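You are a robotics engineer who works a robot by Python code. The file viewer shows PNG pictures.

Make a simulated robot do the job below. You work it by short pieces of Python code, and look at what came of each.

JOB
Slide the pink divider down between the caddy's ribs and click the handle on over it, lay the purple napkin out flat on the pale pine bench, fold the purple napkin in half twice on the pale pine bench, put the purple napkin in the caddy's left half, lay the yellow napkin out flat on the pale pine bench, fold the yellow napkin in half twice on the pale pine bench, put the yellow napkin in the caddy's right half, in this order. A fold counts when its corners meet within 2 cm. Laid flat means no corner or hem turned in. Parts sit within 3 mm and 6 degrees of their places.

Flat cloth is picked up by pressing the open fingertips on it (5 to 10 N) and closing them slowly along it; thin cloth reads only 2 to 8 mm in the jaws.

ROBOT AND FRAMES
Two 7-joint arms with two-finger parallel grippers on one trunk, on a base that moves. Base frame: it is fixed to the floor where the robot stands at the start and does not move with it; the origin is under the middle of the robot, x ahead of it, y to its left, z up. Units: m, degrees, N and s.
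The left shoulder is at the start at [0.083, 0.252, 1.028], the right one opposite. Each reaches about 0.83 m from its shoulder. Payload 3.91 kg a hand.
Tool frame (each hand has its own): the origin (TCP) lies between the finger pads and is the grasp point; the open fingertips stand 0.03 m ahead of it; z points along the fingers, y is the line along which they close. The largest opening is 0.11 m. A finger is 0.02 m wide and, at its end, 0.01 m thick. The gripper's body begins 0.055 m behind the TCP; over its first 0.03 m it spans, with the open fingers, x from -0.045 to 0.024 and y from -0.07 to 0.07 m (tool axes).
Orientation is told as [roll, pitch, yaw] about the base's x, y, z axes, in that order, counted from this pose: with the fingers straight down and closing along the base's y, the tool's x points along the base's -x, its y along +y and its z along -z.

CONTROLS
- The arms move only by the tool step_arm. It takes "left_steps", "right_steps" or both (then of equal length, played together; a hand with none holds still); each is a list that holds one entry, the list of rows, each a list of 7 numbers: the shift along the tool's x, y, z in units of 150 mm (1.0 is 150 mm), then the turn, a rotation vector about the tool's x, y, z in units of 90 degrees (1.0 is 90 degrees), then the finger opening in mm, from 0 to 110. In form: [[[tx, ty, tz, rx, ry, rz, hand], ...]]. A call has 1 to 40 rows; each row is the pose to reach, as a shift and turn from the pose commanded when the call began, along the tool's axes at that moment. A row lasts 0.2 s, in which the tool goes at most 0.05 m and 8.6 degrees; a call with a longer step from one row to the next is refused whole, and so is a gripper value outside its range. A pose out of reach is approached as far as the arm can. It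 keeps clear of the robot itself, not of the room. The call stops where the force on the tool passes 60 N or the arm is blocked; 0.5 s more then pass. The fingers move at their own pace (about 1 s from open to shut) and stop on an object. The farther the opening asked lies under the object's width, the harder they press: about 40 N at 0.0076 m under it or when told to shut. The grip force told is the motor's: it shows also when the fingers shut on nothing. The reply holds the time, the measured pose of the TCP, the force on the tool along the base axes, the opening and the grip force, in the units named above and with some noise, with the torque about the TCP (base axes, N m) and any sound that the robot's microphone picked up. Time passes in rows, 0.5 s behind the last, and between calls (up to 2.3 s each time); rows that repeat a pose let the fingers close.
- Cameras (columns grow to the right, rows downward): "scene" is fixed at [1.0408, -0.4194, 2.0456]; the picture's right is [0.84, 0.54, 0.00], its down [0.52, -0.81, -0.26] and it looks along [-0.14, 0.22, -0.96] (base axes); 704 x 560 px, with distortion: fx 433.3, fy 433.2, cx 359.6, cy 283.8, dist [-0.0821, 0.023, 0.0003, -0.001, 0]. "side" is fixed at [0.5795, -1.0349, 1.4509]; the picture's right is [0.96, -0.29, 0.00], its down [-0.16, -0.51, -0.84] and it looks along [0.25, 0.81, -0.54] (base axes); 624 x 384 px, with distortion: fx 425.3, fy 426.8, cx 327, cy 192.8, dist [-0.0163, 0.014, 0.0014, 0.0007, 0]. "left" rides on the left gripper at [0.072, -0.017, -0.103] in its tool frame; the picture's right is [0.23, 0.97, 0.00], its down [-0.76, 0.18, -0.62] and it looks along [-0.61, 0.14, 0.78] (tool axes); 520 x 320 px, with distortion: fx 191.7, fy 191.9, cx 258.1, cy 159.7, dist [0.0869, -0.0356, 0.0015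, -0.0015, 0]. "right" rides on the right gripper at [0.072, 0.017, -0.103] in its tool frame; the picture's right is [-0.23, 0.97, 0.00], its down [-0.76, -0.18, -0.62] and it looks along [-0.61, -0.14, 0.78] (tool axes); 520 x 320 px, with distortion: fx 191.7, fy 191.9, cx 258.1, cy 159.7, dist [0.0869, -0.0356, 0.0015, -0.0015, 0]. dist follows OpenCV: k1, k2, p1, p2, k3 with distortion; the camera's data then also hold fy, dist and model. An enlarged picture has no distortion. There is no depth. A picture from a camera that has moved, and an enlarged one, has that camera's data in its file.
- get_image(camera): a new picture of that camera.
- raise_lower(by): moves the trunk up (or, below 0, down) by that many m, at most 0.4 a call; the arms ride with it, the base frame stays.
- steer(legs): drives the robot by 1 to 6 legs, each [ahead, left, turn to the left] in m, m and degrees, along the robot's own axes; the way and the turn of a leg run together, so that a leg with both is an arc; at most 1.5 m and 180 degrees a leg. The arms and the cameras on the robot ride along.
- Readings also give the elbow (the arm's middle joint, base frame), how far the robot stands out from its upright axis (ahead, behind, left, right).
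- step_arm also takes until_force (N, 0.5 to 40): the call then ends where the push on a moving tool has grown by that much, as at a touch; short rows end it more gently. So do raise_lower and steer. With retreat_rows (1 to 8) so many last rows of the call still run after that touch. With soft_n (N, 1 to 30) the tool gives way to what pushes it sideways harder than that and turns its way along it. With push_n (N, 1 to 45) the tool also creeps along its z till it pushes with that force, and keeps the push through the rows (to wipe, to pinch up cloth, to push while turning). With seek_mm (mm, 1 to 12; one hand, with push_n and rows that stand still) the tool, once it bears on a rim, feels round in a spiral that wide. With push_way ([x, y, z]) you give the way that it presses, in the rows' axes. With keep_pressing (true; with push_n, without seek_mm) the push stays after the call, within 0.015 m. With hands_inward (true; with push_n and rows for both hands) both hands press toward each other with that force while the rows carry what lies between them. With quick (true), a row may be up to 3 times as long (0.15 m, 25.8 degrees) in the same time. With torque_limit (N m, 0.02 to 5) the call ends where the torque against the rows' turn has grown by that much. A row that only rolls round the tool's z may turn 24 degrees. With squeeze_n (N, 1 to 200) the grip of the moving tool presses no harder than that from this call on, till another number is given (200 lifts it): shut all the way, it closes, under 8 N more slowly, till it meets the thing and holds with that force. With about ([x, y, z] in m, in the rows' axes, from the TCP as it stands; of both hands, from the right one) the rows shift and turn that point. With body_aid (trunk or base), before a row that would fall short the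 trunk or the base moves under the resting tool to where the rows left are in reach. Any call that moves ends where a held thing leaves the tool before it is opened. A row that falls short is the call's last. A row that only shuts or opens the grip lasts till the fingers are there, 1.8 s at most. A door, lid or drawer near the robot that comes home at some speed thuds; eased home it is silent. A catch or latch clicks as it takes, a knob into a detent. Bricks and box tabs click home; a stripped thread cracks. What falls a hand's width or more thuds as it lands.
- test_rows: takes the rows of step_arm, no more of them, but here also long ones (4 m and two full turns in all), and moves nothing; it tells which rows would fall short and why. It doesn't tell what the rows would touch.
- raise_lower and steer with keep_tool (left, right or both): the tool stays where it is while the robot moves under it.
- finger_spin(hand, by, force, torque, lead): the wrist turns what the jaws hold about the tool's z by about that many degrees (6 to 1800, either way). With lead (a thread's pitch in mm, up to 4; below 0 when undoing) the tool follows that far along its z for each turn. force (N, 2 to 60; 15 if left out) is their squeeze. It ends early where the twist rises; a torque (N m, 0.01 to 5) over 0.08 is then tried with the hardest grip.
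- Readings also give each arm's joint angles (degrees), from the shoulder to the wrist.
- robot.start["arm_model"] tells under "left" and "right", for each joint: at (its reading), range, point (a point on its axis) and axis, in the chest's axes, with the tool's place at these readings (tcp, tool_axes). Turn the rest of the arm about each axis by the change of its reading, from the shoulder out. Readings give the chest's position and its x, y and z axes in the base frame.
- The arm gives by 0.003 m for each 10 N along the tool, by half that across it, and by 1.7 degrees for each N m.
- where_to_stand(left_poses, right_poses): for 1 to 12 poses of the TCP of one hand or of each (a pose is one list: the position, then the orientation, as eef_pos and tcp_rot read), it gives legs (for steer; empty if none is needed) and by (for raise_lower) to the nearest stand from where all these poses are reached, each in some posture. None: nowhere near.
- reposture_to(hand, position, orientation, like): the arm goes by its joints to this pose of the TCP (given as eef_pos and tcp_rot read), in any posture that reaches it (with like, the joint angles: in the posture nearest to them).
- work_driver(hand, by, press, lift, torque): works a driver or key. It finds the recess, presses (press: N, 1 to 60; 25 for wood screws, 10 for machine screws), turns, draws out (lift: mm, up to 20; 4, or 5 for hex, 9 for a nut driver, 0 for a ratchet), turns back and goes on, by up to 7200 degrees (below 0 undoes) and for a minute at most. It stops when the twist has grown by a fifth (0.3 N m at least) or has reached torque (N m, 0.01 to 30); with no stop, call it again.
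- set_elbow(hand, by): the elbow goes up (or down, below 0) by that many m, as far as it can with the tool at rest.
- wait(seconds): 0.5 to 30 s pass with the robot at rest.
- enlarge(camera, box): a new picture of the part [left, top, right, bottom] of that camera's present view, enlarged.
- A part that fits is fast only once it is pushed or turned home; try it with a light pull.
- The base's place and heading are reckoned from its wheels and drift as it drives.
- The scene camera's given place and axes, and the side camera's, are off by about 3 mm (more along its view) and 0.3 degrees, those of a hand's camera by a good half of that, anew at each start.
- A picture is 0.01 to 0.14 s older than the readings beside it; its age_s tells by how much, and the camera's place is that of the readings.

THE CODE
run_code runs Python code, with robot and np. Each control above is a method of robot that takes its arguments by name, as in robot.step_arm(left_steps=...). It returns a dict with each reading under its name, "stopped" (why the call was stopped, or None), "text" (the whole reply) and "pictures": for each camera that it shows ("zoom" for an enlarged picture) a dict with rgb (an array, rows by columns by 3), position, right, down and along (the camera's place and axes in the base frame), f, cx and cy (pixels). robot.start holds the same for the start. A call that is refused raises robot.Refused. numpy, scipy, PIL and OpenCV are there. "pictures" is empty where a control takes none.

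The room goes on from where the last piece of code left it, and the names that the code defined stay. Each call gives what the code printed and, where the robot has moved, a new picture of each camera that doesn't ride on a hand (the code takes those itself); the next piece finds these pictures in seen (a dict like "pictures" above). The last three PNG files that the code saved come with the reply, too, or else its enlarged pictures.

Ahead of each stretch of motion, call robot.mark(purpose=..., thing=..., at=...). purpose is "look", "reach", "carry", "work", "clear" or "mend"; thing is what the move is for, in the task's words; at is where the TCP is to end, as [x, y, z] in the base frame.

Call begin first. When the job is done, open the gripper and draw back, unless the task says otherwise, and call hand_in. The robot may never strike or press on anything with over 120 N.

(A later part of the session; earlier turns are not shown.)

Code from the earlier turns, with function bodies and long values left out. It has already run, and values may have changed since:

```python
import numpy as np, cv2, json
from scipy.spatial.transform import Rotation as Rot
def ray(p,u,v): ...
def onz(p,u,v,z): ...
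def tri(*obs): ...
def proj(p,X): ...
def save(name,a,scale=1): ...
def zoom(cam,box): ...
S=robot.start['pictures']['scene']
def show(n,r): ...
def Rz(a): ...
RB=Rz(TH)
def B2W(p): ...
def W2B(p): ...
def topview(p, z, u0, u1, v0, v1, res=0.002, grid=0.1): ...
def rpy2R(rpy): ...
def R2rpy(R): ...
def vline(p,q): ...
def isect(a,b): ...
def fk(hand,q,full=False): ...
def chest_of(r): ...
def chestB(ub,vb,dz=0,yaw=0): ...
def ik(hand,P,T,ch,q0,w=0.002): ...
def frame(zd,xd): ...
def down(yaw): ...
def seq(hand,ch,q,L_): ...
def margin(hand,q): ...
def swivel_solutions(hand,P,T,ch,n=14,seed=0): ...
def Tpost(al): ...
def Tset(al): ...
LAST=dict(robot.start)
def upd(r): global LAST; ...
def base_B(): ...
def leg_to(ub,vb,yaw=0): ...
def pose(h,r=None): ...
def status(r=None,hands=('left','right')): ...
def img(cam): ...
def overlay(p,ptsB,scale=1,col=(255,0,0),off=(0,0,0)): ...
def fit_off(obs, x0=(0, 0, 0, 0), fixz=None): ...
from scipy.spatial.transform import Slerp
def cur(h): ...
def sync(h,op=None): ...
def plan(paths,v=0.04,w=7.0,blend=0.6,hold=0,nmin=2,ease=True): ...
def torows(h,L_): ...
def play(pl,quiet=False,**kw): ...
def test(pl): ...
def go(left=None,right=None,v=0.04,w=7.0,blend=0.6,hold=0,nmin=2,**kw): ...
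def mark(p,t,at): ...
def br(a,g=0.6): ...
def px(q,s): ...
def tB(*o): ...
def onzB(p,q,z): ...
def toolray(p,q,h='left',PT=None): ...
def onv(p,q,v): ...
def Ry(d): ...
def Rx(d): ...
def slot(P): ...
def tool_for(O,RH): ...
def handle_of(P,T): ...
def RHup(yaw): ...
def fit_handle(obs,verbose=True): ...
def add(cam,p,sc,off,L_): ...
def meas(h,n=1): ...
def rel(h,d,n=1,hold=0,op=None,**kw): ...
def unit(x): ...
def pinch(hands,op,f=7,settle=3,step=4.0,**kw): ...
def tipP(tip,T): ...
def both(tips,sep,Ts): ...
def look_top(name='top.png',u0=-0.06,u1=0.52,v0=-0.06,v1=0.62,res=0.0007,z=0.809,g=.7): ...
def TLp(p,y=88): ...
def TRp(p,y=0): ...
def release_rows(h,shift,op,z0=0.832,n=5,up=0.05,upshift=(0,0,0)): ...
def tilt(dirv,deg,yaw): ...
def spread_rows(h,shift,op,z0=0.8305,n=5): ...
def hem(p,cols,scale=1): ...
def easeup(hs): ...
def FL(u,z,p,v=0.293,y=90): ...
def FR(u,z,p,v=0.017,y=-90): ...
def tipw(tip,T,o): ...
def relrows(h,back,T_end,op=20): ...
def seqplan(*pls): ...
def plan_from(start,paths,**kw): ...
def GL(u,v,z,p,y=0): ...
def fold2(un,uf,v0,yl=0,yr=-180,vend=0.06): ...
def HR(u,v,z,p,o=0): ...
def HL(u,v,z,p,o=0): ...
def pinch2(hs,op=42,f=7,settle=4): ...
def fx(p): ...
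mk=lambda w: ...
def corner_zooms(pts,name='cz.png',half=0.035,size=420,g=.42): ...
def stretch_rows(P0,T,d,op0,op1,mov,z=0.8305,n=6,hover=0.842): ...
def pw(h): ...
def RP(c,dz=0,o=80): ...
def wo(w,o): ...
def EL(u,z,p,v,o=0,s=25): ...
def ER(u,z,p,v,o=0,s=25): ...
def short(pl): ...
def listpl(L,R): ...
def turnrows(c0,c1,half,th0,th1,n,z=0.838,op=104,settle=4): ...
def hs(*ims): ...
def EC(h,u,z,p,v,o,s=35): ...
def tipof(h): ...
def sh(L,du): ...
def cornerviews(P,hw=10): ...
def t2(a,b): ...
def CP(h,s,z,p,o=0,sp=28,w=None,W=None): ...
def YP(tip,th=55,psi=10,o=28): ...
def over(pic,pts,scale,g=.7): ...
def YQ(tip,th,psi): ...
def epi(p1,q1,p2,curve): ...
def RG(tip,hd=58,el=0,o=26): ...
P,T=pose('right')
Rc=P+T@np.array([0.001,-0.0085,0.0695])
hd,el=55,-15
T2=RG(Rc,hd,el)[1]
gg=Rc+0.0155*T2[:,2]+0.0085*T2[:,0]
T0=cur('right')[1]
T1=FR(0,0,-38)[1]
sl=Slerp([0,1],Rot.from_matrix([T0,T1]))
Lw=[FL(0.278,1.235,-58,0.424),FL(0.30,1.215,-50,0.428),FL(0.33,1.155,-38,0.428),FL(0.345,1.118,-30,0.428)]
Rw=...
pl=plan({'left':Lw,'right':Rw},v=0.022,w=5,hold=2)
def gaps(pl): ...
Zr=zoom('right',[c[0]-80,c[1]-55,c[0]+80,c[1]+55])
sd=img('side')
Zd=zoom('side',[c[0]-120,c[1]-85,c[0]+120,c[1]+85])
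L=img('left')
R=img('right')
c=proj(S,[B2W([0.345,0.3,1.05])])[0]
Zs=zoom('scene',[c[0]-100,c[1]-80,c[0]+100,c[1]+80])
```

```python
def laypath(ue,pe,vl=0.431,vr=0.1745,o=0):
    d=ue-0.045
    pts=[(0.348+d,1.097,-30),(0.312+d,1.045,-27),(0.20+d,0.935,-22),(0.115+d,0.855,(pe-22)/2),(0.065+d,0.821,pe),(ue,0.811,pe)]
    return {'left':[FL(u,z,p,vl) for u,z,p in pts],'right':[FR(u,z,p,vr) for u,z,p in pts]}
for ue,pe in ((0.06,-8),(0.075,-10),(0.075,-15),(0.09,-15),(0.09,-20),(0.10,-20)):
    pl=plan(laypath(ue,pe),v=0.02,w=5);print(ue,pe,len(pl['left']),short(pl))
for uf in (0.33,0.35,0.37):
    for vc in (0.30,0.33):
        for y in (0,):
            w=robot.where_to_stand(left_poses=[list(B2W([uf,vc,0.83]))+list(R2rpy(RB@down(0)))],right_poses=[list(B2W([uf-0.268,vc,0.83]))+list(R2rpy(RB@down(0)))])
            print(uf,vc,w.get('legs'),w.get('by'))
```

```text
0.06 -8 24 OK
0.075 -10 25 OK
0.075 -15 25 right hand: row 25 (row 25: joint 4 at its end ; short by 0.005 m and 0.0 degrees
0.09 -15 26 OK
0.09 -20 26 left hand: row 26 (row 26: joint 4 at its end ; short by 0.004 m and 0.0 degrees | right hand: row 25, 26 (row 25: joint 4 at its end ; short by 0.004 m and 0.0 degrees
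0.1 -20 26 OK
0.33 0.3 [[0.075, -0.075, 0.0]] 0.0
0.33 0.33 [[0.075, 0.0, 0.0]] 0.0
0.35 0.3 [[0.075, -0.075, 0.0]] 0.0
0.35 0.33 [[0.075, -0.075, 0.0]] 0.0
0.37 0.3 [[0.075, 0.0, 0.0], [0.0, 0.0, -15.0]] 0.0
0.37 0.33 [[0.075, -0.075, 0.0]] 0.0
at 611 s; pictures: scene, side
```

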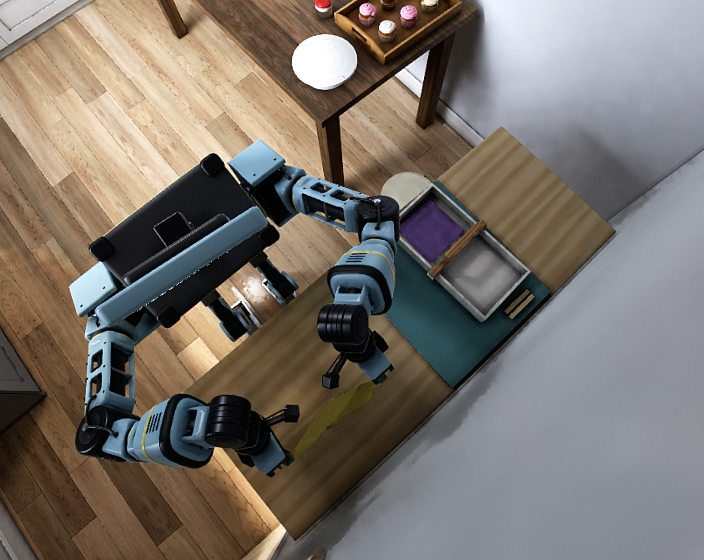

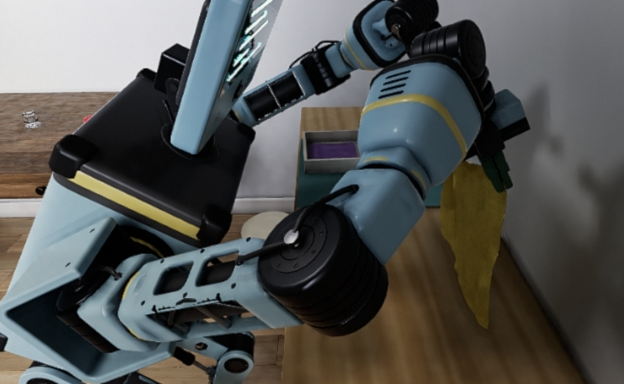

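```python
print([k for k in LAST if 'chest' in k])
AM=robot.start['arm_model']
def chestB():
    ks=[k for k in LAST if 'chest' in k and 'position' not in k]
    A=np.array([LAST[k] for k in ks]).reshape(3,3)
    return W2B(LAST['chest position']),RB.T@A.T
def fk(h,q,ch=None):
    m=AM[h];C,A=ch or chestB();Rm=np.eye(3);t=np.zeros(3);pts=[];axs=[]
    for i in range(7):
        p=Rm@np.array(m['point'][i])+t;a=Rm@unit(m['axis'][i]);pts.append(C+A@p);axs.append(A@a)
        Q=Rot.from_rotvec(a*np.radians(q[i]-m['at'][i])).as_matrix();Rm=Q@Rm;t=Q@(t-p)+p
    return C+A@(Rm@np.array(m['tcp'])+t),A@Rm@np.array(m['tool_axes']).T,np.array(pts),np.array(axs)
for h in ('left','right'):
    P,T,pts,_=fk(h,LAST[h+'_joint angles']);print(h,P,pose(h)[0],np.round(np.abs(T-pose(h)[1]).max(),3),np.round(pts[3],3),W2B(LAST[h+'_elbow']),np.round(pts[5],3))
def simik(h,q,rows,k=0.0,ch=None,wt=None):
    q=np.array(q,float);rg=np.array(AM[h]['range']);out=[]
    for P,T,_ in rows:
        for it in range(12):
            p,t,pts,axs=fk(h,q,ch);J=np.r_[np.cross(axs,p-pts).T,axs.T*0.3]
            e=np.r_[P-p,0.3*Rot.from_matrix(T@t.T).as_rotvec()]
            free=np.ones(7) if wt is None else np.array(wt,float)
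            for _ in range(3):
                Jf=J*free;dq=free*(Jf.T@np.linalg.solve(Jf@Jf.T+1e-5*np.eye(6),e))
                qn=q+np.degrees(dq)*(0.5 if it<8 else 1);bad=((qn<rg[:,0])|(qn>rg[:,1]))&(free>0)
                if not bad.any(): break
                free=free*~bad
            q=np.clip(qn,rg[:,0],rg[:,1])
            if k and it==0:
                N=np.eye(7)-np.linalg.pinv(J)@J;q=q+k*N@(np.array(AM[h]['at'])-q)
        p,t,pts,_=fk(h,q,ch);out.append((q.copy(),pts[3],pts[5],np.linalg.norm(P-p)))
    return out
def interp(a,b,n):
    sl=Slerp([0,1],Rot.from_matrix([a[1],b[1]]));return [(a[0]+(b[0]-a[0])*s,sl(s).as_matrix(),0) for s in np.linspace(0,1,n+1)[1:]]
for h,q0,q1 in (('right',[76,58,-29,117,-62,71,-45],[75,28,-42,140,-149,53,28]),('right',[110,30,-68,130,-145,54,52],[151,23,-80,78,-95,98,-36]),('left',[150,26,-61,104,-120,106,-25],[146,21,-71,77,-102,103,-37]),('left',[99,32,-38,85,-91,70,-118],[150,26,-61,104,-120,106,-25]),('right',[98,42,-66,140,-163,43,58],[110,30,-68,130,-145,54,52])):
    a=fk(h,q0);b=fk(h,q1)
    for k in (0,0.02):
        o=simik(h,q0,interp(a,b,12),k)[-1];print(h,k,np.round(o[0]),q1,np.round(o[1],2),np.round(b[2][3],2))
```

```text
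['chest position', 'chest axes']
left [0.3321 0.4305 1.1458] [0.3322 0.4298 1.1449] 0.001 [0.09  0.651 1.151] [0.0903 0.6508 1.1515] [0.237 0.43  1.31 ]
right [0.3309 0.1791 1.1434] [0.3304 0.1795 1.1437] 0.001 [ 0.08  -0.051  1.173] [ 0.0777 -0.0515  1.1718] [0.236 0.179 1.308]
right 0 [  73.   25.  -39.  140. -148.   55.   24.] [75, 28, -42, 140, -149, 53, 28] [ 0.01 -0.07  0.8 ] [ 0.01 -0.09  0.81]
right 0.02 [  72.   25.  -39.  140. -148.   55.   24.] [75, 28, -42, 140, -149, 53, 28] [ 0.01 -0.07  0.8 ] [ 0.01 -0.09  0.81]
right 0 [152.  23. -82.  78. -94.  97. -36.] [151, 23, -80, 78, -95, 98, -36] [ 0.08 -0.05  1.18] [ 0.08 -0.05  1.17]
right 0.02 [150.  23. -79.  78. -96.  99. -36.] [151, 23, -80, 78, -95, 98, -36] [ 0.08 -0.05  1.17] [ 0.08 -0.05  1.17]
left 0 [ 142.   19.  -64.   77. -108.  107.  -38.] [146, 21, -71, 77, -102, 103, -37] [0.1  0.64 1.14] [0.09 0.65 1.15]
left 0.02 [ 143.   20.  -66.   77. -106.  106.  -38.] [146, 21, -71, 77, -102, 103, -37] [0.1  0.64 1.14] [0.09 0.65 1.15]
left 0 [ 141.   20.  -49.  104. -130.  115.  -32.] [150, 26, -61, 104, -120, 106, -25] [0.1  0.65 1.14] [0.07 0.68 1.17]
left 0.02 [ 143.   21.  -51.  104. -128.  113.  -30.] [150, 26, -61, 104, -120, 106, -25] [0.09 0.66 1.14] [0.07 0.68 1.17]
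right 0 [ 112.   31.  -70.  130. -146.   53.   54.] [110, 30, -68, 130, -145, 54, 52] [ 0.1  -0.09  0.97] [ 0.09 -0.09  0.96]
right 0.02 [ 102.   26.  -59.  130. -144.   59.   43.] [110, 30, -68, 130, -145, 54, 52] [ 0.09 -0.07  0.92] [ 0.09 -0.09  0.96]
at 611 s; pictures: none, as the robot has not moved
```

```python
BOXES={'bench':([0,-0.01,0.776],[0.505,1.45,0.803]),'caddy':([0.02,0.775,0.8],[0.42,0.96,0.85]),'handle':([0.205,0.78,0.8],[0.238,0.945,0.925]),'wall':([0.505,-1,0],[0.7,2,2])}
def boxd(p,b): return np.linalg.norm(np.maximum(0,np.maximum(np.array(b[0])-p,p-np.array(b[1]))))
def clear(pl,q0=None,ch=None,show=True):
    res={}
    for h,rows in pl.items():
        o=simik(h,(q0 or {}).get(h,LAST[h+'_joint angles']),rows,ch=ch);best=(9,None,None)
        for i,(q,el,wr,err) in enumerate(o):
            sh=fk(h,q,ch)[2][1]
            for s in np.linspace(0,1,6):
                for p,r in ((el+(wr-el)*s,0.07 if 0.3<s<0.9 else 0.055),(sh+(el-sh)*s,0.055)):
                    for n,b in BOXES.items():
                        d=boxd(p,b)-r
                        if d<best[0]: best=(d,n,i)
        res[h]=o[-1][0]
        if show: print(h,'min clear %.3f'%best[0],best[1:],'end q',np.round(o[-1][0]),'elb',np.round(o[-1][1],2),'maxerr %.4f'%max(x[3] for x in o))
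    return res
for ue,pe in ((0.06,-8),(0.075,-10)):
    pl=plan(laypath(ue,pe),v=0.02,w=5);qe=clear(pl)
    # then to the pinches
    for y in (0,25,-25,180):
        st={h:pl[h] for h in pl}
        p2=plan_from(st,{'left':[(np.array([ue+0.03,0.44,0.90]),down(80),20),(np.array([ue+0.27,0.31,0.87]),down(y if y!=180 else 180),42),(np.array([ue+0.27,0.31,0.83]),down(y),42)],
                         'right':[(np.array([ue,0.16,0.90]),down(-80),20),(np.array([ue,0.31,0.87]),down(0),42),(np.array([ue,0.31,0.83]),down(0),42)]})
        print(' y',y);clear(p2,qe)
```

```text
left min clear 0.089 ('caddy', 23) end q [116.  37. -81. 142. -99. 100.  13.] elb [0.08 0.73 0.99] maxerr 0.0000
right min clear 0.157 ('bench', 23) end q [127.  38. -91. 143. -97.  91.  15.] elb [ 0.08 -0.13  1.04] maxerr 0.0000
 y 0
left min clear 0.093 ('caddy', 0) end q [ 120.    3.  -83.   58.  -97.   94. -125.] elb [0.13 0.54 1.  ] maxerr 0.0000
right min clear 0.146 ('bench', 16) end q [123.  13. -90. 121. -91.  91. -71.] elb [0.13 0.01 1.02] maxerr 0.0000
 y 25
left min clear 0.093 ('caddy', 0) end q [ 120.    3.  -83.   58.  -97.   94. -100.] elb [0.13 0.54 1.  ] maxerr 0.0000
right min clear 0.146 ('bench', 16) end q [123.  13. -90. 121. -91.  91. -71.] elb [0.13 0.01 1.02] maxerr 0.0000
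 y -25
left min clear 0.093 ('caddy', 0) end q [ 120.    3.  -83.   58.  -97.   94. -150.] elb [0.13 0.54 1.  ] maxerr 0.0000
right min clear 0.146 ('bench', 19) end q [123.  13. -90. 121. -91.  91. -71.] elb [0.13 0.01 1.02] maxerr 0.0000
 y 180
left min clear 0.093 ('caddy', 0) end q [120.   3. -83.  58. -97.  94.  55.] elb [0.13 0.54 1.  ] maxerr 0.0000
right min clear 0.146 ('bench', 19) end q [123.  13. -90. 121. -91.  91. -71.] elb [0.13 0.01 1.02] maxerr 0.0000
left min clear 0.089 ('caddy', 24) end q [ 116.   37.  -81.  141. -101.  100.   11.] elb [0.08 0.73 0.99] maxerr 0.0000
right min clear 0.156 ('bench', 24) end q [127.  39. -92. 142. -99.  91.  13.] elb [ 0.08 -0.13  1.04] maxerr 0.0000
 y 0
left min clear 0.093 ('caddy', 0) end q [ 121.    0.  -83.   52.  -97.   93. -129.] elb [0.13 0.53 1.01] maxerr 0.0000
right min clear 0.146 ('bench', 16) end q [123.  13. -90. 119. -91.  91. -74.] elb [0.13 0.01 1.02] maxerr 0.0000
 y 25
left min clear 0.093 ('caddy', 0) end q [ 121.    0.  -83.   52.  -97.   93. -104.] elb [0.13 0.53 1.01] maxerr 0.0000
right min clear 0.146 ('bench', 16) end q [123.  13. -90. 119. -91.  91. -74.] elb [0.13 0.01 1.02] maxerr 0.0000
 y -25
left min clear 0.093 ('caddy', 0) end q [ 121.    0.  -83.   52.  -97.   93. -154.] elb [0.13 0.53 1.01] maxerr 0.0000
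right min clear 0.146 ('bench', 20) end q [123.  13. -90. 119. -91.  91. -74.] elb [0.13 0.01 1.02] maxerr 0.0000
 y 180
left min clear 0.093 ('caddy', 0) end q [120.   0. -83.  52. -98.  93.  51.] elb [0.13 0.53 1.01] maxerr 0.0000
right min clear 0.146 ('bench', 19) end q [123.  13. -90. 119. -91.  91. -74.] elb [0.13 0.01 1.02] maxerr 0.0000
at 611 s; pictures: none, as the robot has not moved
```

```python
lp=laypath(0.075,-10);lp['left'][-1]=FL(0.076,0.812,-10,0.431);lp['right'][-1]=FR(0.076,0.812,-10,0.1745)
pl=plan(lp,v=0.02,w=5)
mark('work','yellow napkin',lp['left'][-1][0])
play(pl)
look_top(name='a.png',u0=0.0,u1=0.45,v0=0.08,v1=0.52,res=0.0005)
L=img('left');R=img('right');save('c.png',hs(L['rgb'],R['rgb']),1.5)
sd=img('side');c=proj(sd,[B2W([0.23,0.3,0.81])])[0];Zd=zoom('side',[c[0]-100,c[1]-60,c[0]+100,c[1]+60]);save('b.png',br(Zd['rgb'],.5),2)
```

```text
left [0.0735 0.4312 0.844 ] [-10.1   0.1  90.2] F [ 0.2 -0.5 -0.3] M [ 0.02 -0.06  0.01] open 0.0015 grip 39.1 q [ 116.   37.  -80.  140. -101.  100.   11.] elb [0.08 0.73 0.98]
right [0.0711 0.1733 0.841 ] [  9.8  -0.3 -90.2] F [-0.1  0.5  0.1] M [-0.   -0.03  0.  ] open 0.0017 grip 25.7 q [127.  39. -92. 141. -98.  90.  13.] elb [ 0.08 -0.13  1.04]
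stopped None base [-0.288  0.305  0.337] chest [-0.219  0.303  1.037] t 616.4
["left joints allow a turn about the tool's z of: [180.0, -160.0]", "right joints allow a turn about the tool's z of: [160.0, -180.0]", 'stops so far: 1']
at 616 s; pictures: scene, side, a.png, c.png, b.png
```

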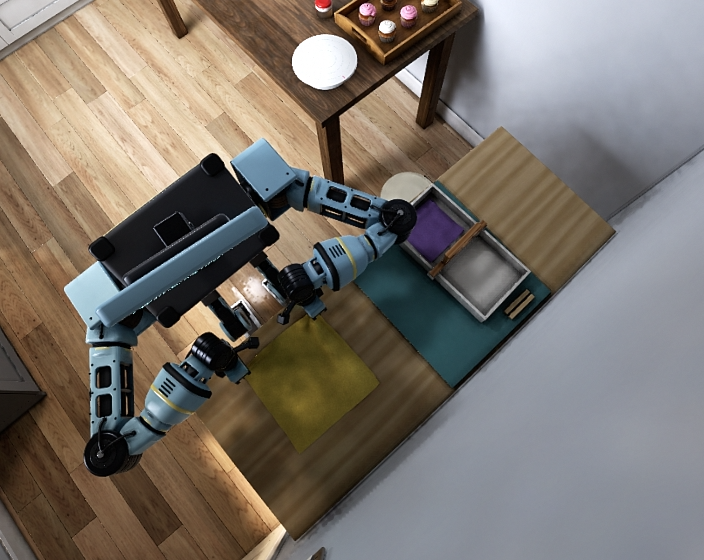

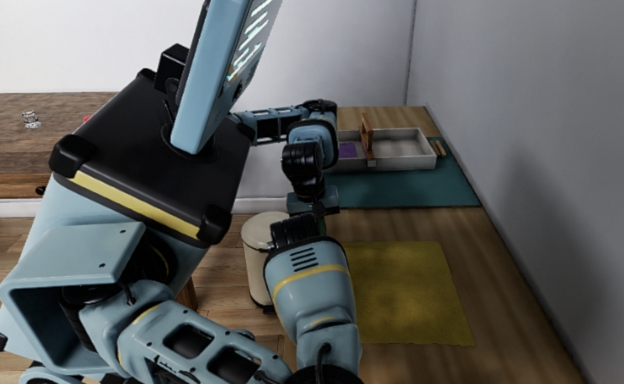

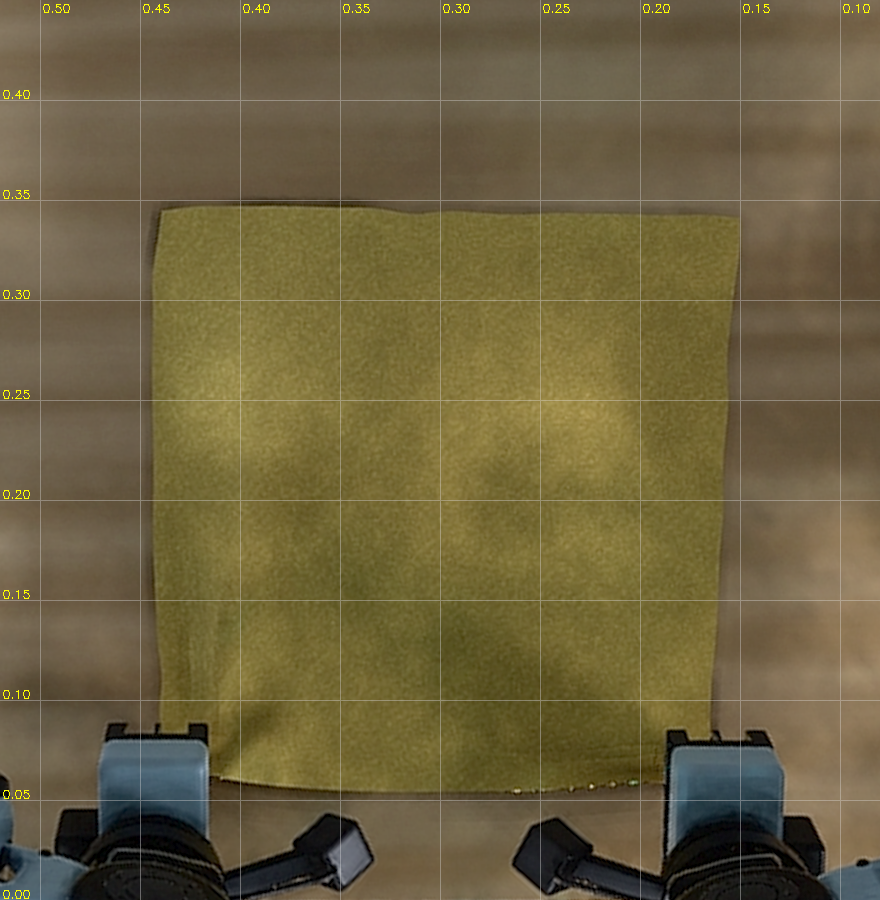

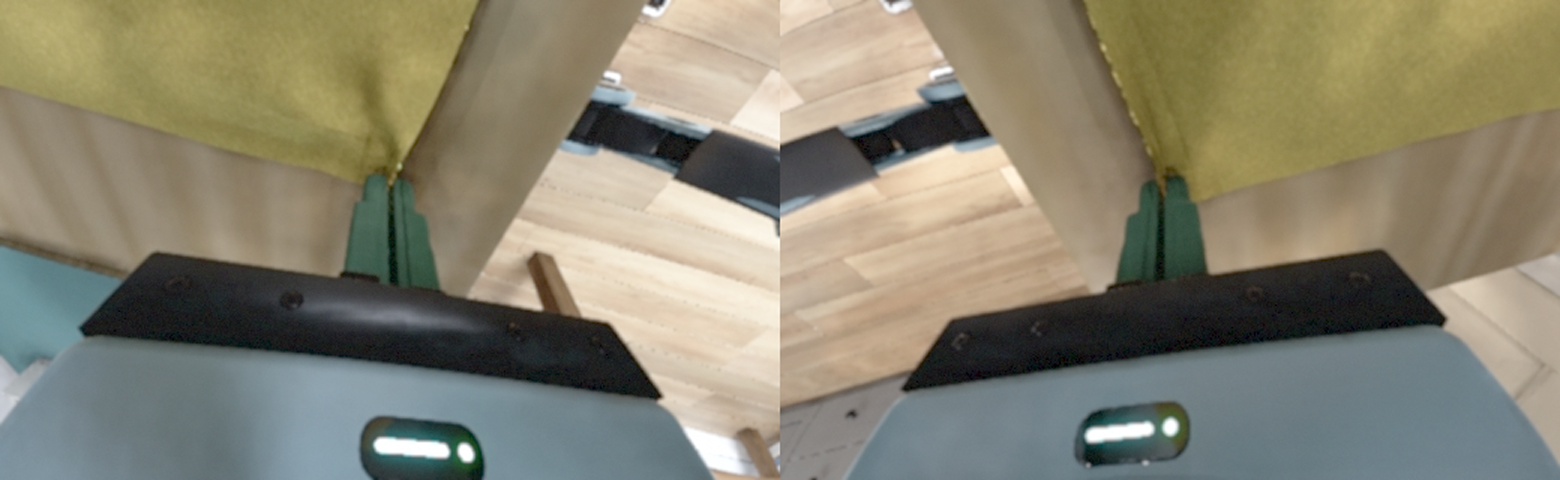

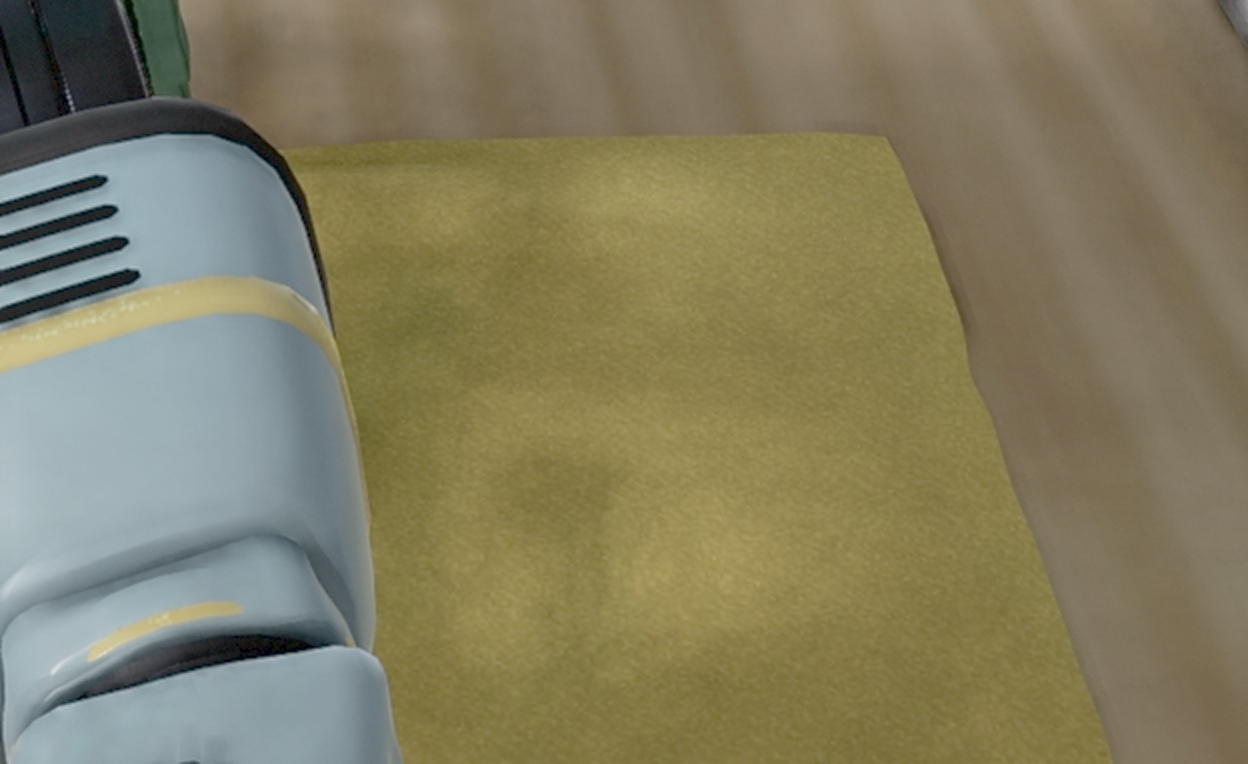

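```python
seq=[(0.072,0.812,-9,0,.001),(0.068,0.812,-8,0,.002),(0.065,0.813,-7,8,.002),(0.061,0.814,-6,14,.002),(0.056,0.816,-4,20,.002),(0.050,0.821,-2,20,.002),(0.046,0.832,0,20,.002),(0.047,0.85,1,24,.001),(0.052,0.872,2,30,0),(0.058,0.888,2,36,0),(0.061,0.895,2,42,0)]
pl={'left':[FL(u,z,p,0.431+d)[:2]+(o,) for u,z,p,o,d in seq],'right':[FR(u,z,p,0.1745-d*1.5)[:2]+(o,) for u,z,p,o,d in seq]}
print(short(pl));clear(pl)
mark('clear','yellow napkin',pl['left'][-1][0])
play(pl)
look_top(name='a.png',u0=0.0,u1=0.40,v0=0.10,v1=0.50,res=0.00045)
L=img('left');R=img('right');save('c.png',hs(L['rgb'],R['rgb']),1.5)
```

```text
OK
left min clear 0.088 ('caddy', 1) end q [124.  36. -70. 133. -75. 104.   9.] elb [0.08 0.73 1.03] maxerr 0.0000
right min clear 0.158 ('bench', 0) end q [135.  39. -82. 133. -72.  95.   6.] elb [ 0.07 -0.13  1.08] maxerr 0.0000
left [0.0625 0.4304 0.9262] [ 2.   0.3 90. ] F [ 0.3 -1.2  0.8] M [ 0.02  0.04 -0.02] open 0.0415 grip 0.0 q [126.  37. -74. 132. -75. 101.   7.] elb [0.08 0.73 1.04]
right [0.0615 0.1736 0.925 ] [ -2.   0. -90.] F [1.  1.  0.5] M [ 0.01 -0.03  0.01] open 0.0419 grip 0.0 q [134.  39. -82. 133. -72.  95.   6.] elb [ 0.07 -0.13  1.08]
stopped None base [-0.289  0.305  0.337] chest [-0.22   0.303  1.04 ] t 618.9
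["left joints allow a turn about the tool's z of: [180.0, -170.0]", "right joints allow a turn about the tool's z of: [170.0, -180.0]", 'stops so far: 1']
at 619 s; pictures: scene, side, a.png, c.png
```

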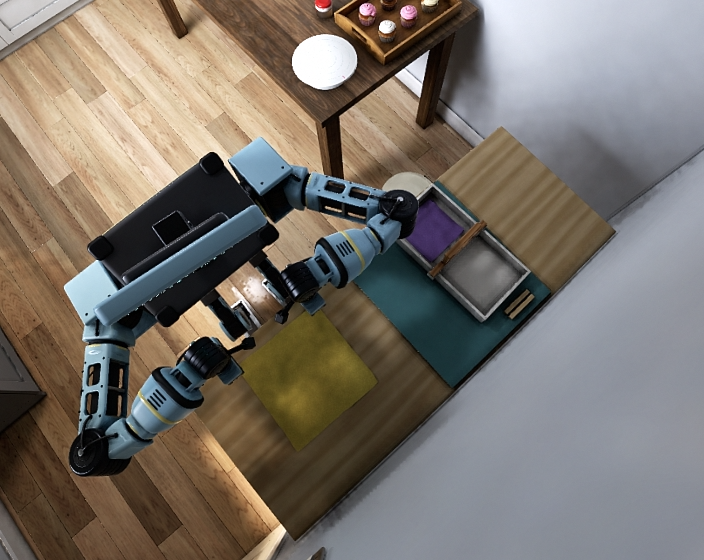

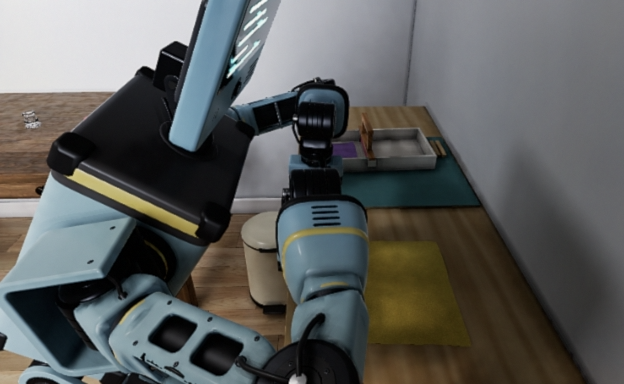

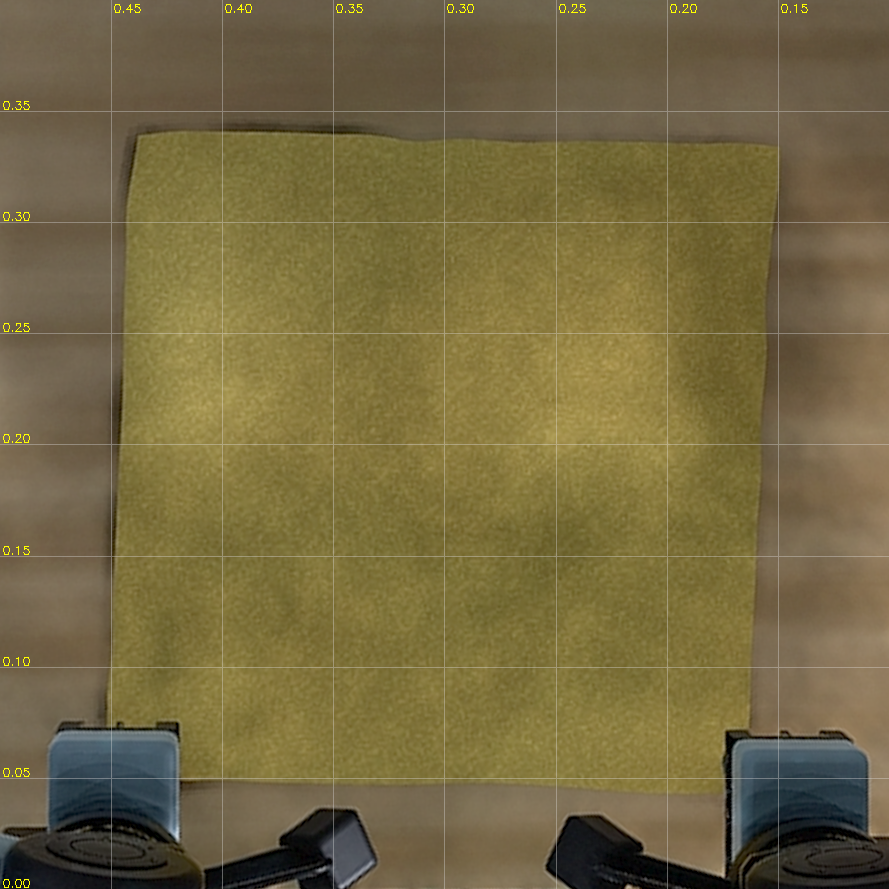

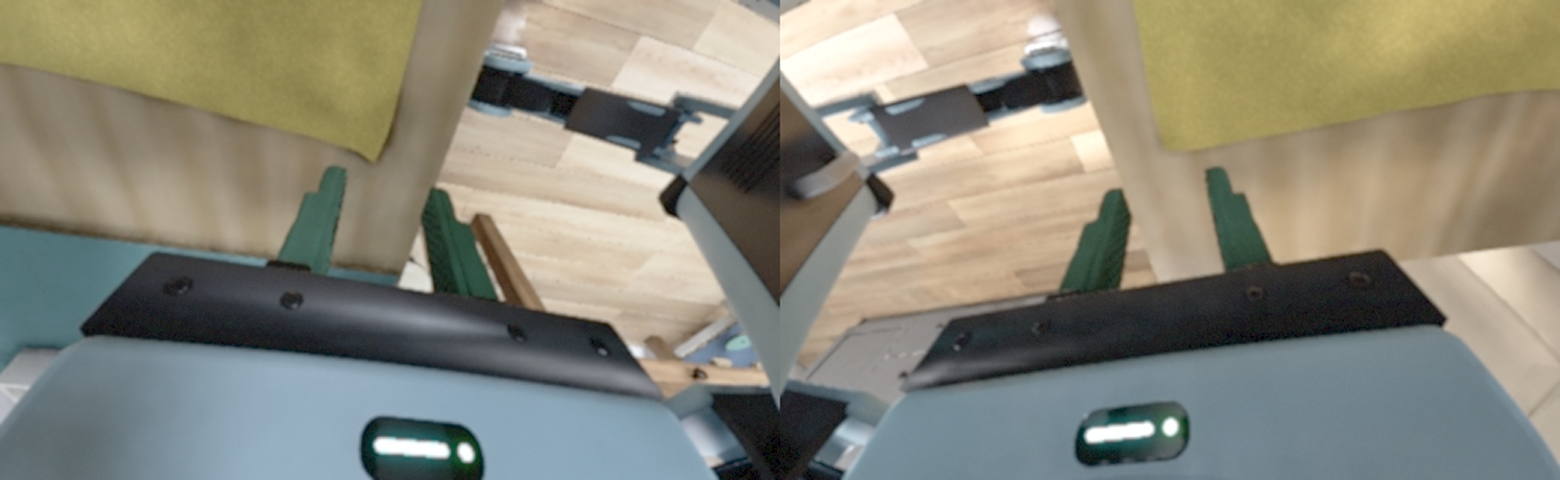

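```python
Zl=zoom('left',[210,70,290,125]);Zr=zoom('right',[220,65,300,120])
save('a.png',hs(Zl['rgb'],Zr['rgb']),1.4)
corner_zooms([(0.34,0.438),(0.335,0.151)],name='b.png',half=0.03,size=500)
ims=[topview(p,0.806,0.0,0.25,0.10,0.50,0.0005,0.05) for p in (L,R)]
save('c.png',br(np.vstack(ims),.7))
```

```text
at 619 s; pictures: a.png, b.png, c.png
```

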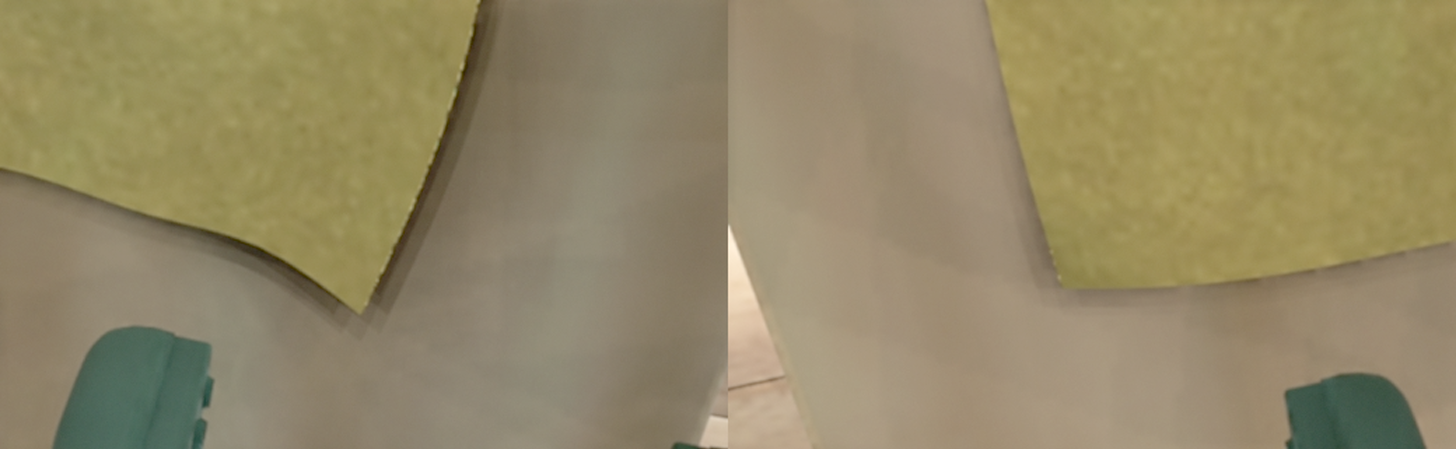

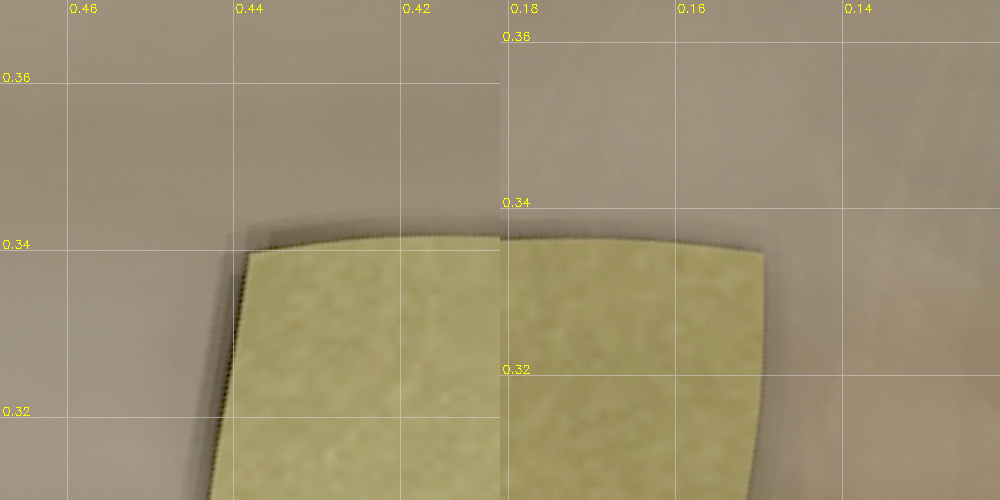

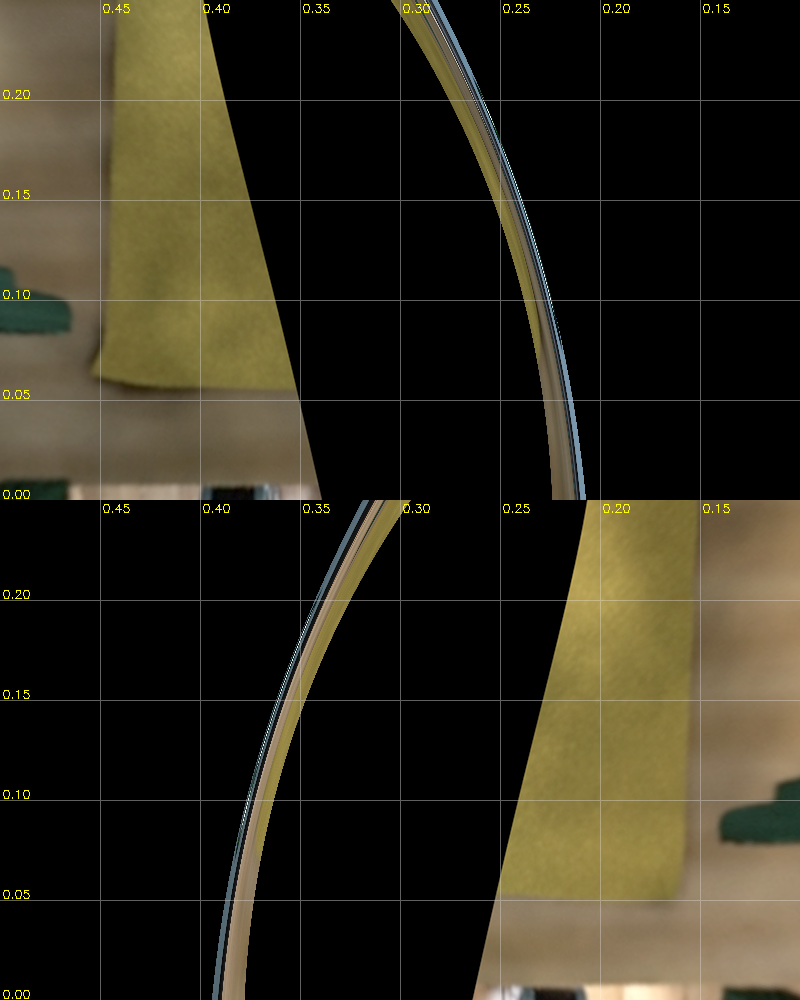

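```python
pF=np.array([0.3345,0.289]);pN=np.array([0.0625,0.3025]);yw=-2.5
hov={'left':[(np.array([0.20,0.40,0.925]),down(48),42),(np.r_[pF+[-0.01,0.008],0.885],down(yw+5),42),(np.r_[pF,0.848],down(yw),42)],
     'right':[(np.array([0.05,0.215,0.92]),down(-135),42),(np.r_[pN+[-0.002,-0.008],0.885],down(-180+yw+5),42),(np.r_[pN,0.848],down(-180+yw),42)]}
ph=plan(hov,v=0.035,w=7);print(short(ph));qe=clear(ph)
def M2(uN,v,z,p,rot=0,sp=0.272,o=0):
    e=Rz(np.radians(rot))@np.array([1.,0,0]);c=np.array([uN+sp/2,v,z]);Q=Rz(np.radians(rot))@Rx(-p)
    return tipw(c+e*sp/2,Q@down(0),o),tipw(c-e*sp/2,Q@down(180),o)
f1=[(0.0625,0.294,0.885,0,-2.5),(0.05,0.28,0.953,4,-2),(0.012,0.245,0.965,12,-0.5),(-0.012,0.232,0.955,17,0),(-0.012,0.262,0.925,20,0),(-0.012,0.345,0.845,24,0),(-0.012,0.385,0.820,28,0),(-0.012,0.41,0.814,30,0)]
ws=[M2(*a) for a in f1]
pf=plan_from(ph,{'left':[w[0] for w in ws],'right':[w[1] for w in ws]},v=0.02,w=5);clear(pf,qe)
coarse={'left':hov['left']+[w[0] for w in ws],'right':hov['right']+[w[1] for w in ws]}
print(short(plan(coarse,v=0.045,w=8)))
def mind(pl):
    out=[]
    for a,b in zip(pl['left'],pl['right']):
        A=[a[0]+a[1]@np.array(x) for x in ((0,0,0),(0.072,-0.017,-0.103),(0,0.07,-0.07),(0,-0.07,-0.07),(0,0,-0.19))]
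        B=[b[0]+b[1]@np.array(x) for x in ((0,0,0),(0.072,0.017,-0.103),(0,0.07,-0.07),(0,-0.07,-0.07),(0,0,-0.19))]
        out.append(min(np.linalg.norm(x-y) for x in A for y in B))
    return np.round(out,3)
print(mind(ph))
```

```text
OK
left min clear 0.115 ('wall', 16) end q [ 122.   -2.  -83.   52.  -96.   94. -129.] elb [0.13 0.52 1.02] maxerr 0.0000
right min clear 0.175 ('bench', 16) end q [135.  13. -98. 122. -83.  80. 110.] elb [0.12 0.   1.09] maxerr 0.0000
left min clear 0.045 ('caddy', 24) end q [ 104.   39.  -66.   98.  -87.   78. -127.] elb [0.06 0.74 0.94] maxerr 0.0000
right min clear 0.145 ('bench', 24) end q [131. -23. -97.  91. -72. 106. 115.] elb [0.09 0.21 1.06] maxerr 0.0157
right hand: row 23, 24, 25 (row 23: the arm would meet the robot's body; short by 0.042 m and 3.0 degrees
[0.11  0.103 0.096 0.092 0.089 0.089 0.092 0.092 0.087 0.082 0.083 0.087 0.096 0.108 0.12  0.126 0.128]
at 619 s; pictures: scene, side
```

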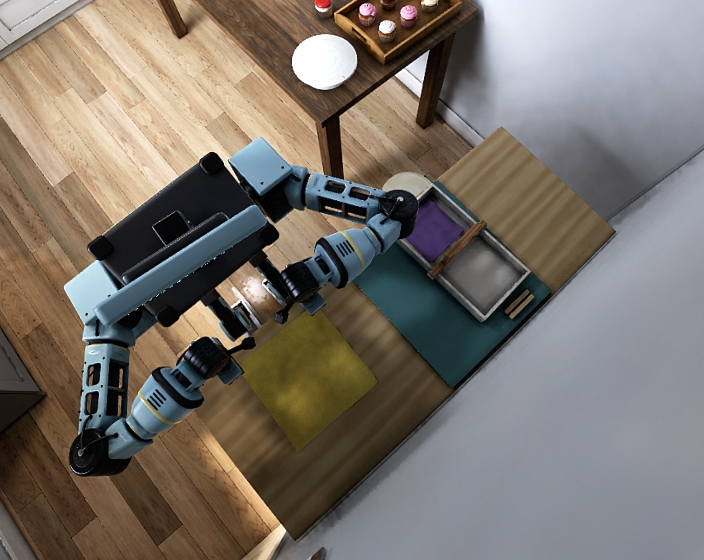

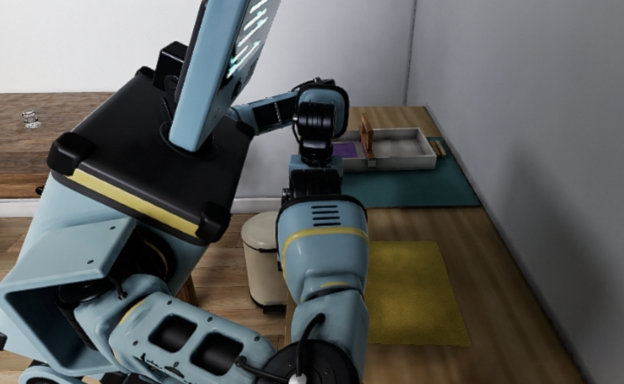

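```python
def f1path(ve,pe):
    d=ve-0.41
    return [(0.0625,0.290,0.885,0,-2.5),(0.05,0.275+d*0.4,0.953,3,-2),(0.012,0.245+d*0.85,0.965,10,-0.5),(-0.012,0.232+d,0.955,15,0),(-0.012,0.262+d,0.925,18,0),(-0.012,0.345+d,0.845,pe-4,0),(-0.012,0.385+d,0.820,pe-1,0),(-0.012,ve,0.814,pe,0)]
for ve,pe in ((0.37,25),(0.35,25),(0.33,25),(0.33,30),(0.31,28)):
    ws=[M2(*a) for a in f1path(ve,pe)]
    ex=M2(-0.012,ve+0.035,0.875,pe-5)
    coarse={'left':hov['left']+[w[0] for w in ws]+[ex[0]],'right':hov['right']+[w[1] for w in ws]+[ex[1]]}
    pc=plan(coarse,v=0.04,w=8);print(ve,pe,len(pc['left']),short(pc));clear(pc)
```

```text
0.37 25 28 right hand: row 25, 26, 27, 28 (row 25: the arm would meet the robot's body; short by 0.01 m and 0.0 degrees
left min clear 0.080 ('caddy', 24) end q [ 115.   34.  -68.   96.  -86.   90. -119.] elb [0.08 0.72 0.99] maxerr 0.0000
right min clear 0.167 ('bench', 24) end q [145. -19. -93.  96. -63.  96. 113.] elb [0.08 0.19 1.14] maxerr 0.0000
0.35 25 29 right hand: row 27, 28, 29 (row 27: the arm would meet the robot's body; short by 0.021 m and 1.0 degrees
left min clear 0.090 ('caddy', 25) end q [ 116.   31.  -69.   95.  -87.   89. -117.] elb [0.09 0.7  0.99] maxerr 0.0000
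right min clear 0.167 ('bench', 25) end q [145. -16. -93. 101. -63.  96. 114.] elb [0.09 0.17 1.14] maxerr 0.0000
0.33 25 29 left hand: row 18, 19 (row 18: the arm would meet the robot's body; short by 0.017 m and 1.0 degrees | right hand: row 28, 29 (row 28: the arm would meet the robot's body; short by 0.01 m and 1.0 degrees
left min clear 0.097 ('handle', 26) end q [ 116.   28.  -70.   94.  -87.   89. -116.] elb [0.1  0.69 1.  ] maxerr 0.0000
right min clear 0.167 ('bench', 25) end q [145. -13. -93. 105. -64.  96. 116.] elb [0.09 0.16 1.14] maxerr 0.0000
0.33 30 29 left hand: row 18, 19 (row 18: the arm would meet the robot's body; short by 0.019 m and 2.0 degrees | right hand: row 27, 28, 29 (row 27: the arm would meet the robot's body; short by 0.021 m and 1.0 degrees
left min clear 0.084 ('caddy', 26) end q [ 114.   30.  -67.   95.  -86.   86. -117.] elb [0.09 0.7  0.98] maxerr 0.0000
right min clear 0.158 ('bench', 25) end q [145. -16. -94. 101. -61.  99. 114.] elb [0.09 0.17 1.14] maxerr 0.0000
0.31 28 29 left hand: row 17, 18, 19, 20 (row 17: the arm would meet the robot's body; short by 0.011 m and 0.0 degrees
left min clear 0.100 ('handle', 26) end q [ 115.   27.  -69.   93.  -87.   86. -115.] elb [0.1  0.68 0.99] maxerr 0.0000
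right min clear 0.162 ('bench', 25) end q [145. -12. -94. 107. -63.  98. 116.] elb [0.1  0.15 1.14] maxerr 0.0000
at 619 s; pictures: scene, side
```

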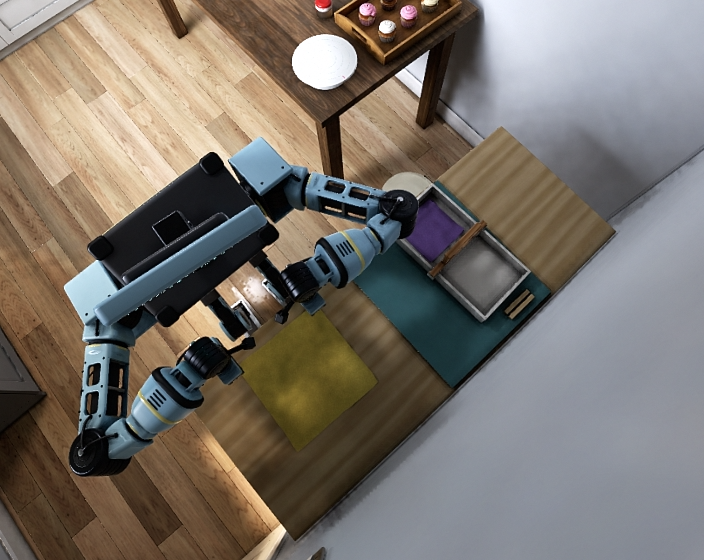

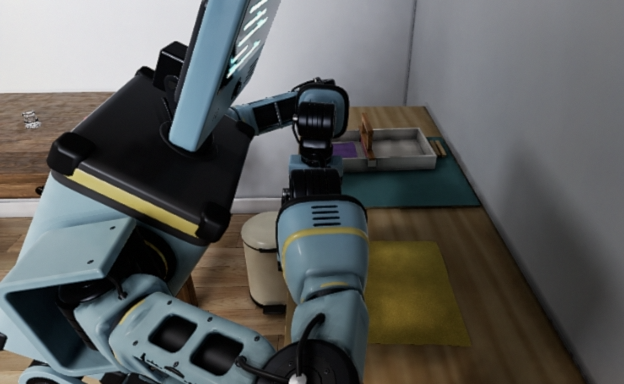

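```python
def f1path(v0,ve,pe):
    return [(0.0625,0.290,0.885,0,-2.5),(0.05,0.258,0.953,4,-2),(0.012,v0+0.025,0.965,12,-0.5),(-0.012,v0,0.955,17,0),(-0.012,v0+0.028,0.925,19,0),(-0.012,ve-0.062,0.845,pe-2,0),(-0.012,ve-0.024,0.820,pe,0),(-0.012,ve,0.814,pe,0)]
for v0,ve,pe in ((0.172,0.345,22),(0.168,0.34,24),(0.175,0.35,20),(0.165,0.335,25)):
    ws=[M2(*a) for a in f1path(v0,ve,pe)]+[M2(-0.012,ve+0.012,0.835,pe-4),M2(-0.012,ve+0.01,0.89,5)]
    coarse={'left':hov['left']+[w[0] for w in ws],'right':hov['right']+[w[1] for w in ws]}
    pc=plan(coarse,v=0.032,w=8);print(v0,ve,pe,len(pc['left']),short(pc))
```

```text
0.172 0.345 22 33 OK
0.168 0.34 24 33 OK
0.175 0.35 20 32 OK
0.165 0.335 25 33 OK
at 619 s; pictures: scene, side
```

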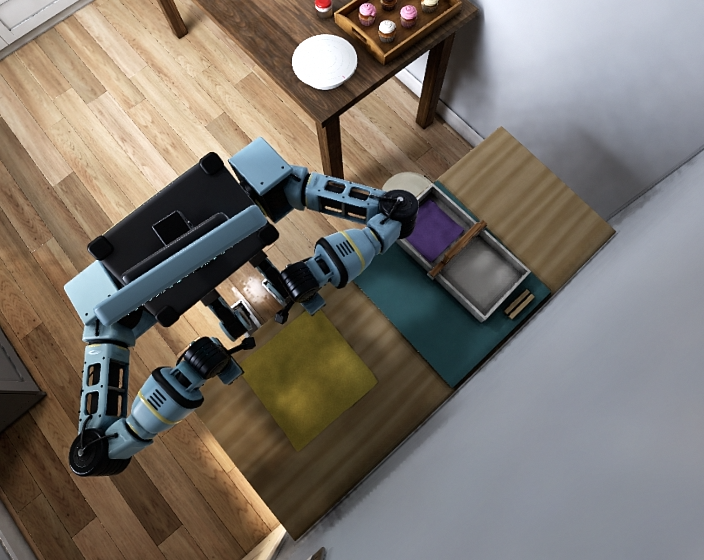

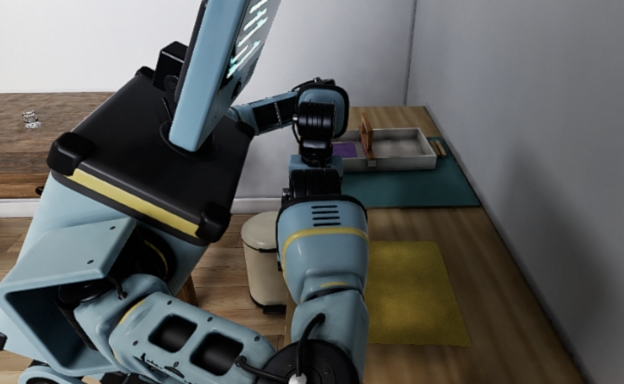

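```python
mark('reach','yellow napkin',np.r_[pF,0.83])
play(ph)
L=img('left');R=img('right');save('c.png',hs(L['rgb'],R['rgb']),1.5)
def tv2(p,z,u0,u1,v0,v1,res,pts=()):
    im=br(topview(p,z,u0,u1,v0,v1,res,0.05),.7).copy()
    for (u,v) in pts: cv2.circle(im,(int(round((v1-v)/res)),int(round((u1-u)/res))),2,(255,0,0),-1)
    return im
save('a.png',np.vstack([tv2(L,0.806,0.26,0.38,0.12,0.47,0.00025,[pF]),tv2(R,0.806,0.01,0.13,0.12,0.47,0.00025,[pN])]))
```

```text
left [0.3361 0.2907 0.8507] [-0.1 -0.2 -2.4] F [-0.2 -0.7 -1.1] M [-0.05 -0.01  0.01] open 0.0415 grip 0.0 q [ 123.   -2.  -85.   52.  -94.   93. -129.] elb [0.13 0.52 1.02]
right [0.0628 0.3011 0.8476] [  0.1   0.  177.4] F [0.6 0.9 0.7] M [-0.04 -0.   -0.02] open 0.0419 grip 0.1 q [136.  14. -98. 122. -83.  80. 110.] elb [0.12 0.   1.09]
stopped None base [-0.288  0.305  0.337] chest [-0.221  0.303  1.038] t 622.8
["left joints allow a turn about the tool's z of: [40.0, -300.0]", "right joints allow a turn about the tool's z of: [60.0, -280.0]", 'stops so far: 1']
at 623 s; pictures: scene, side, c.png, a.png
```

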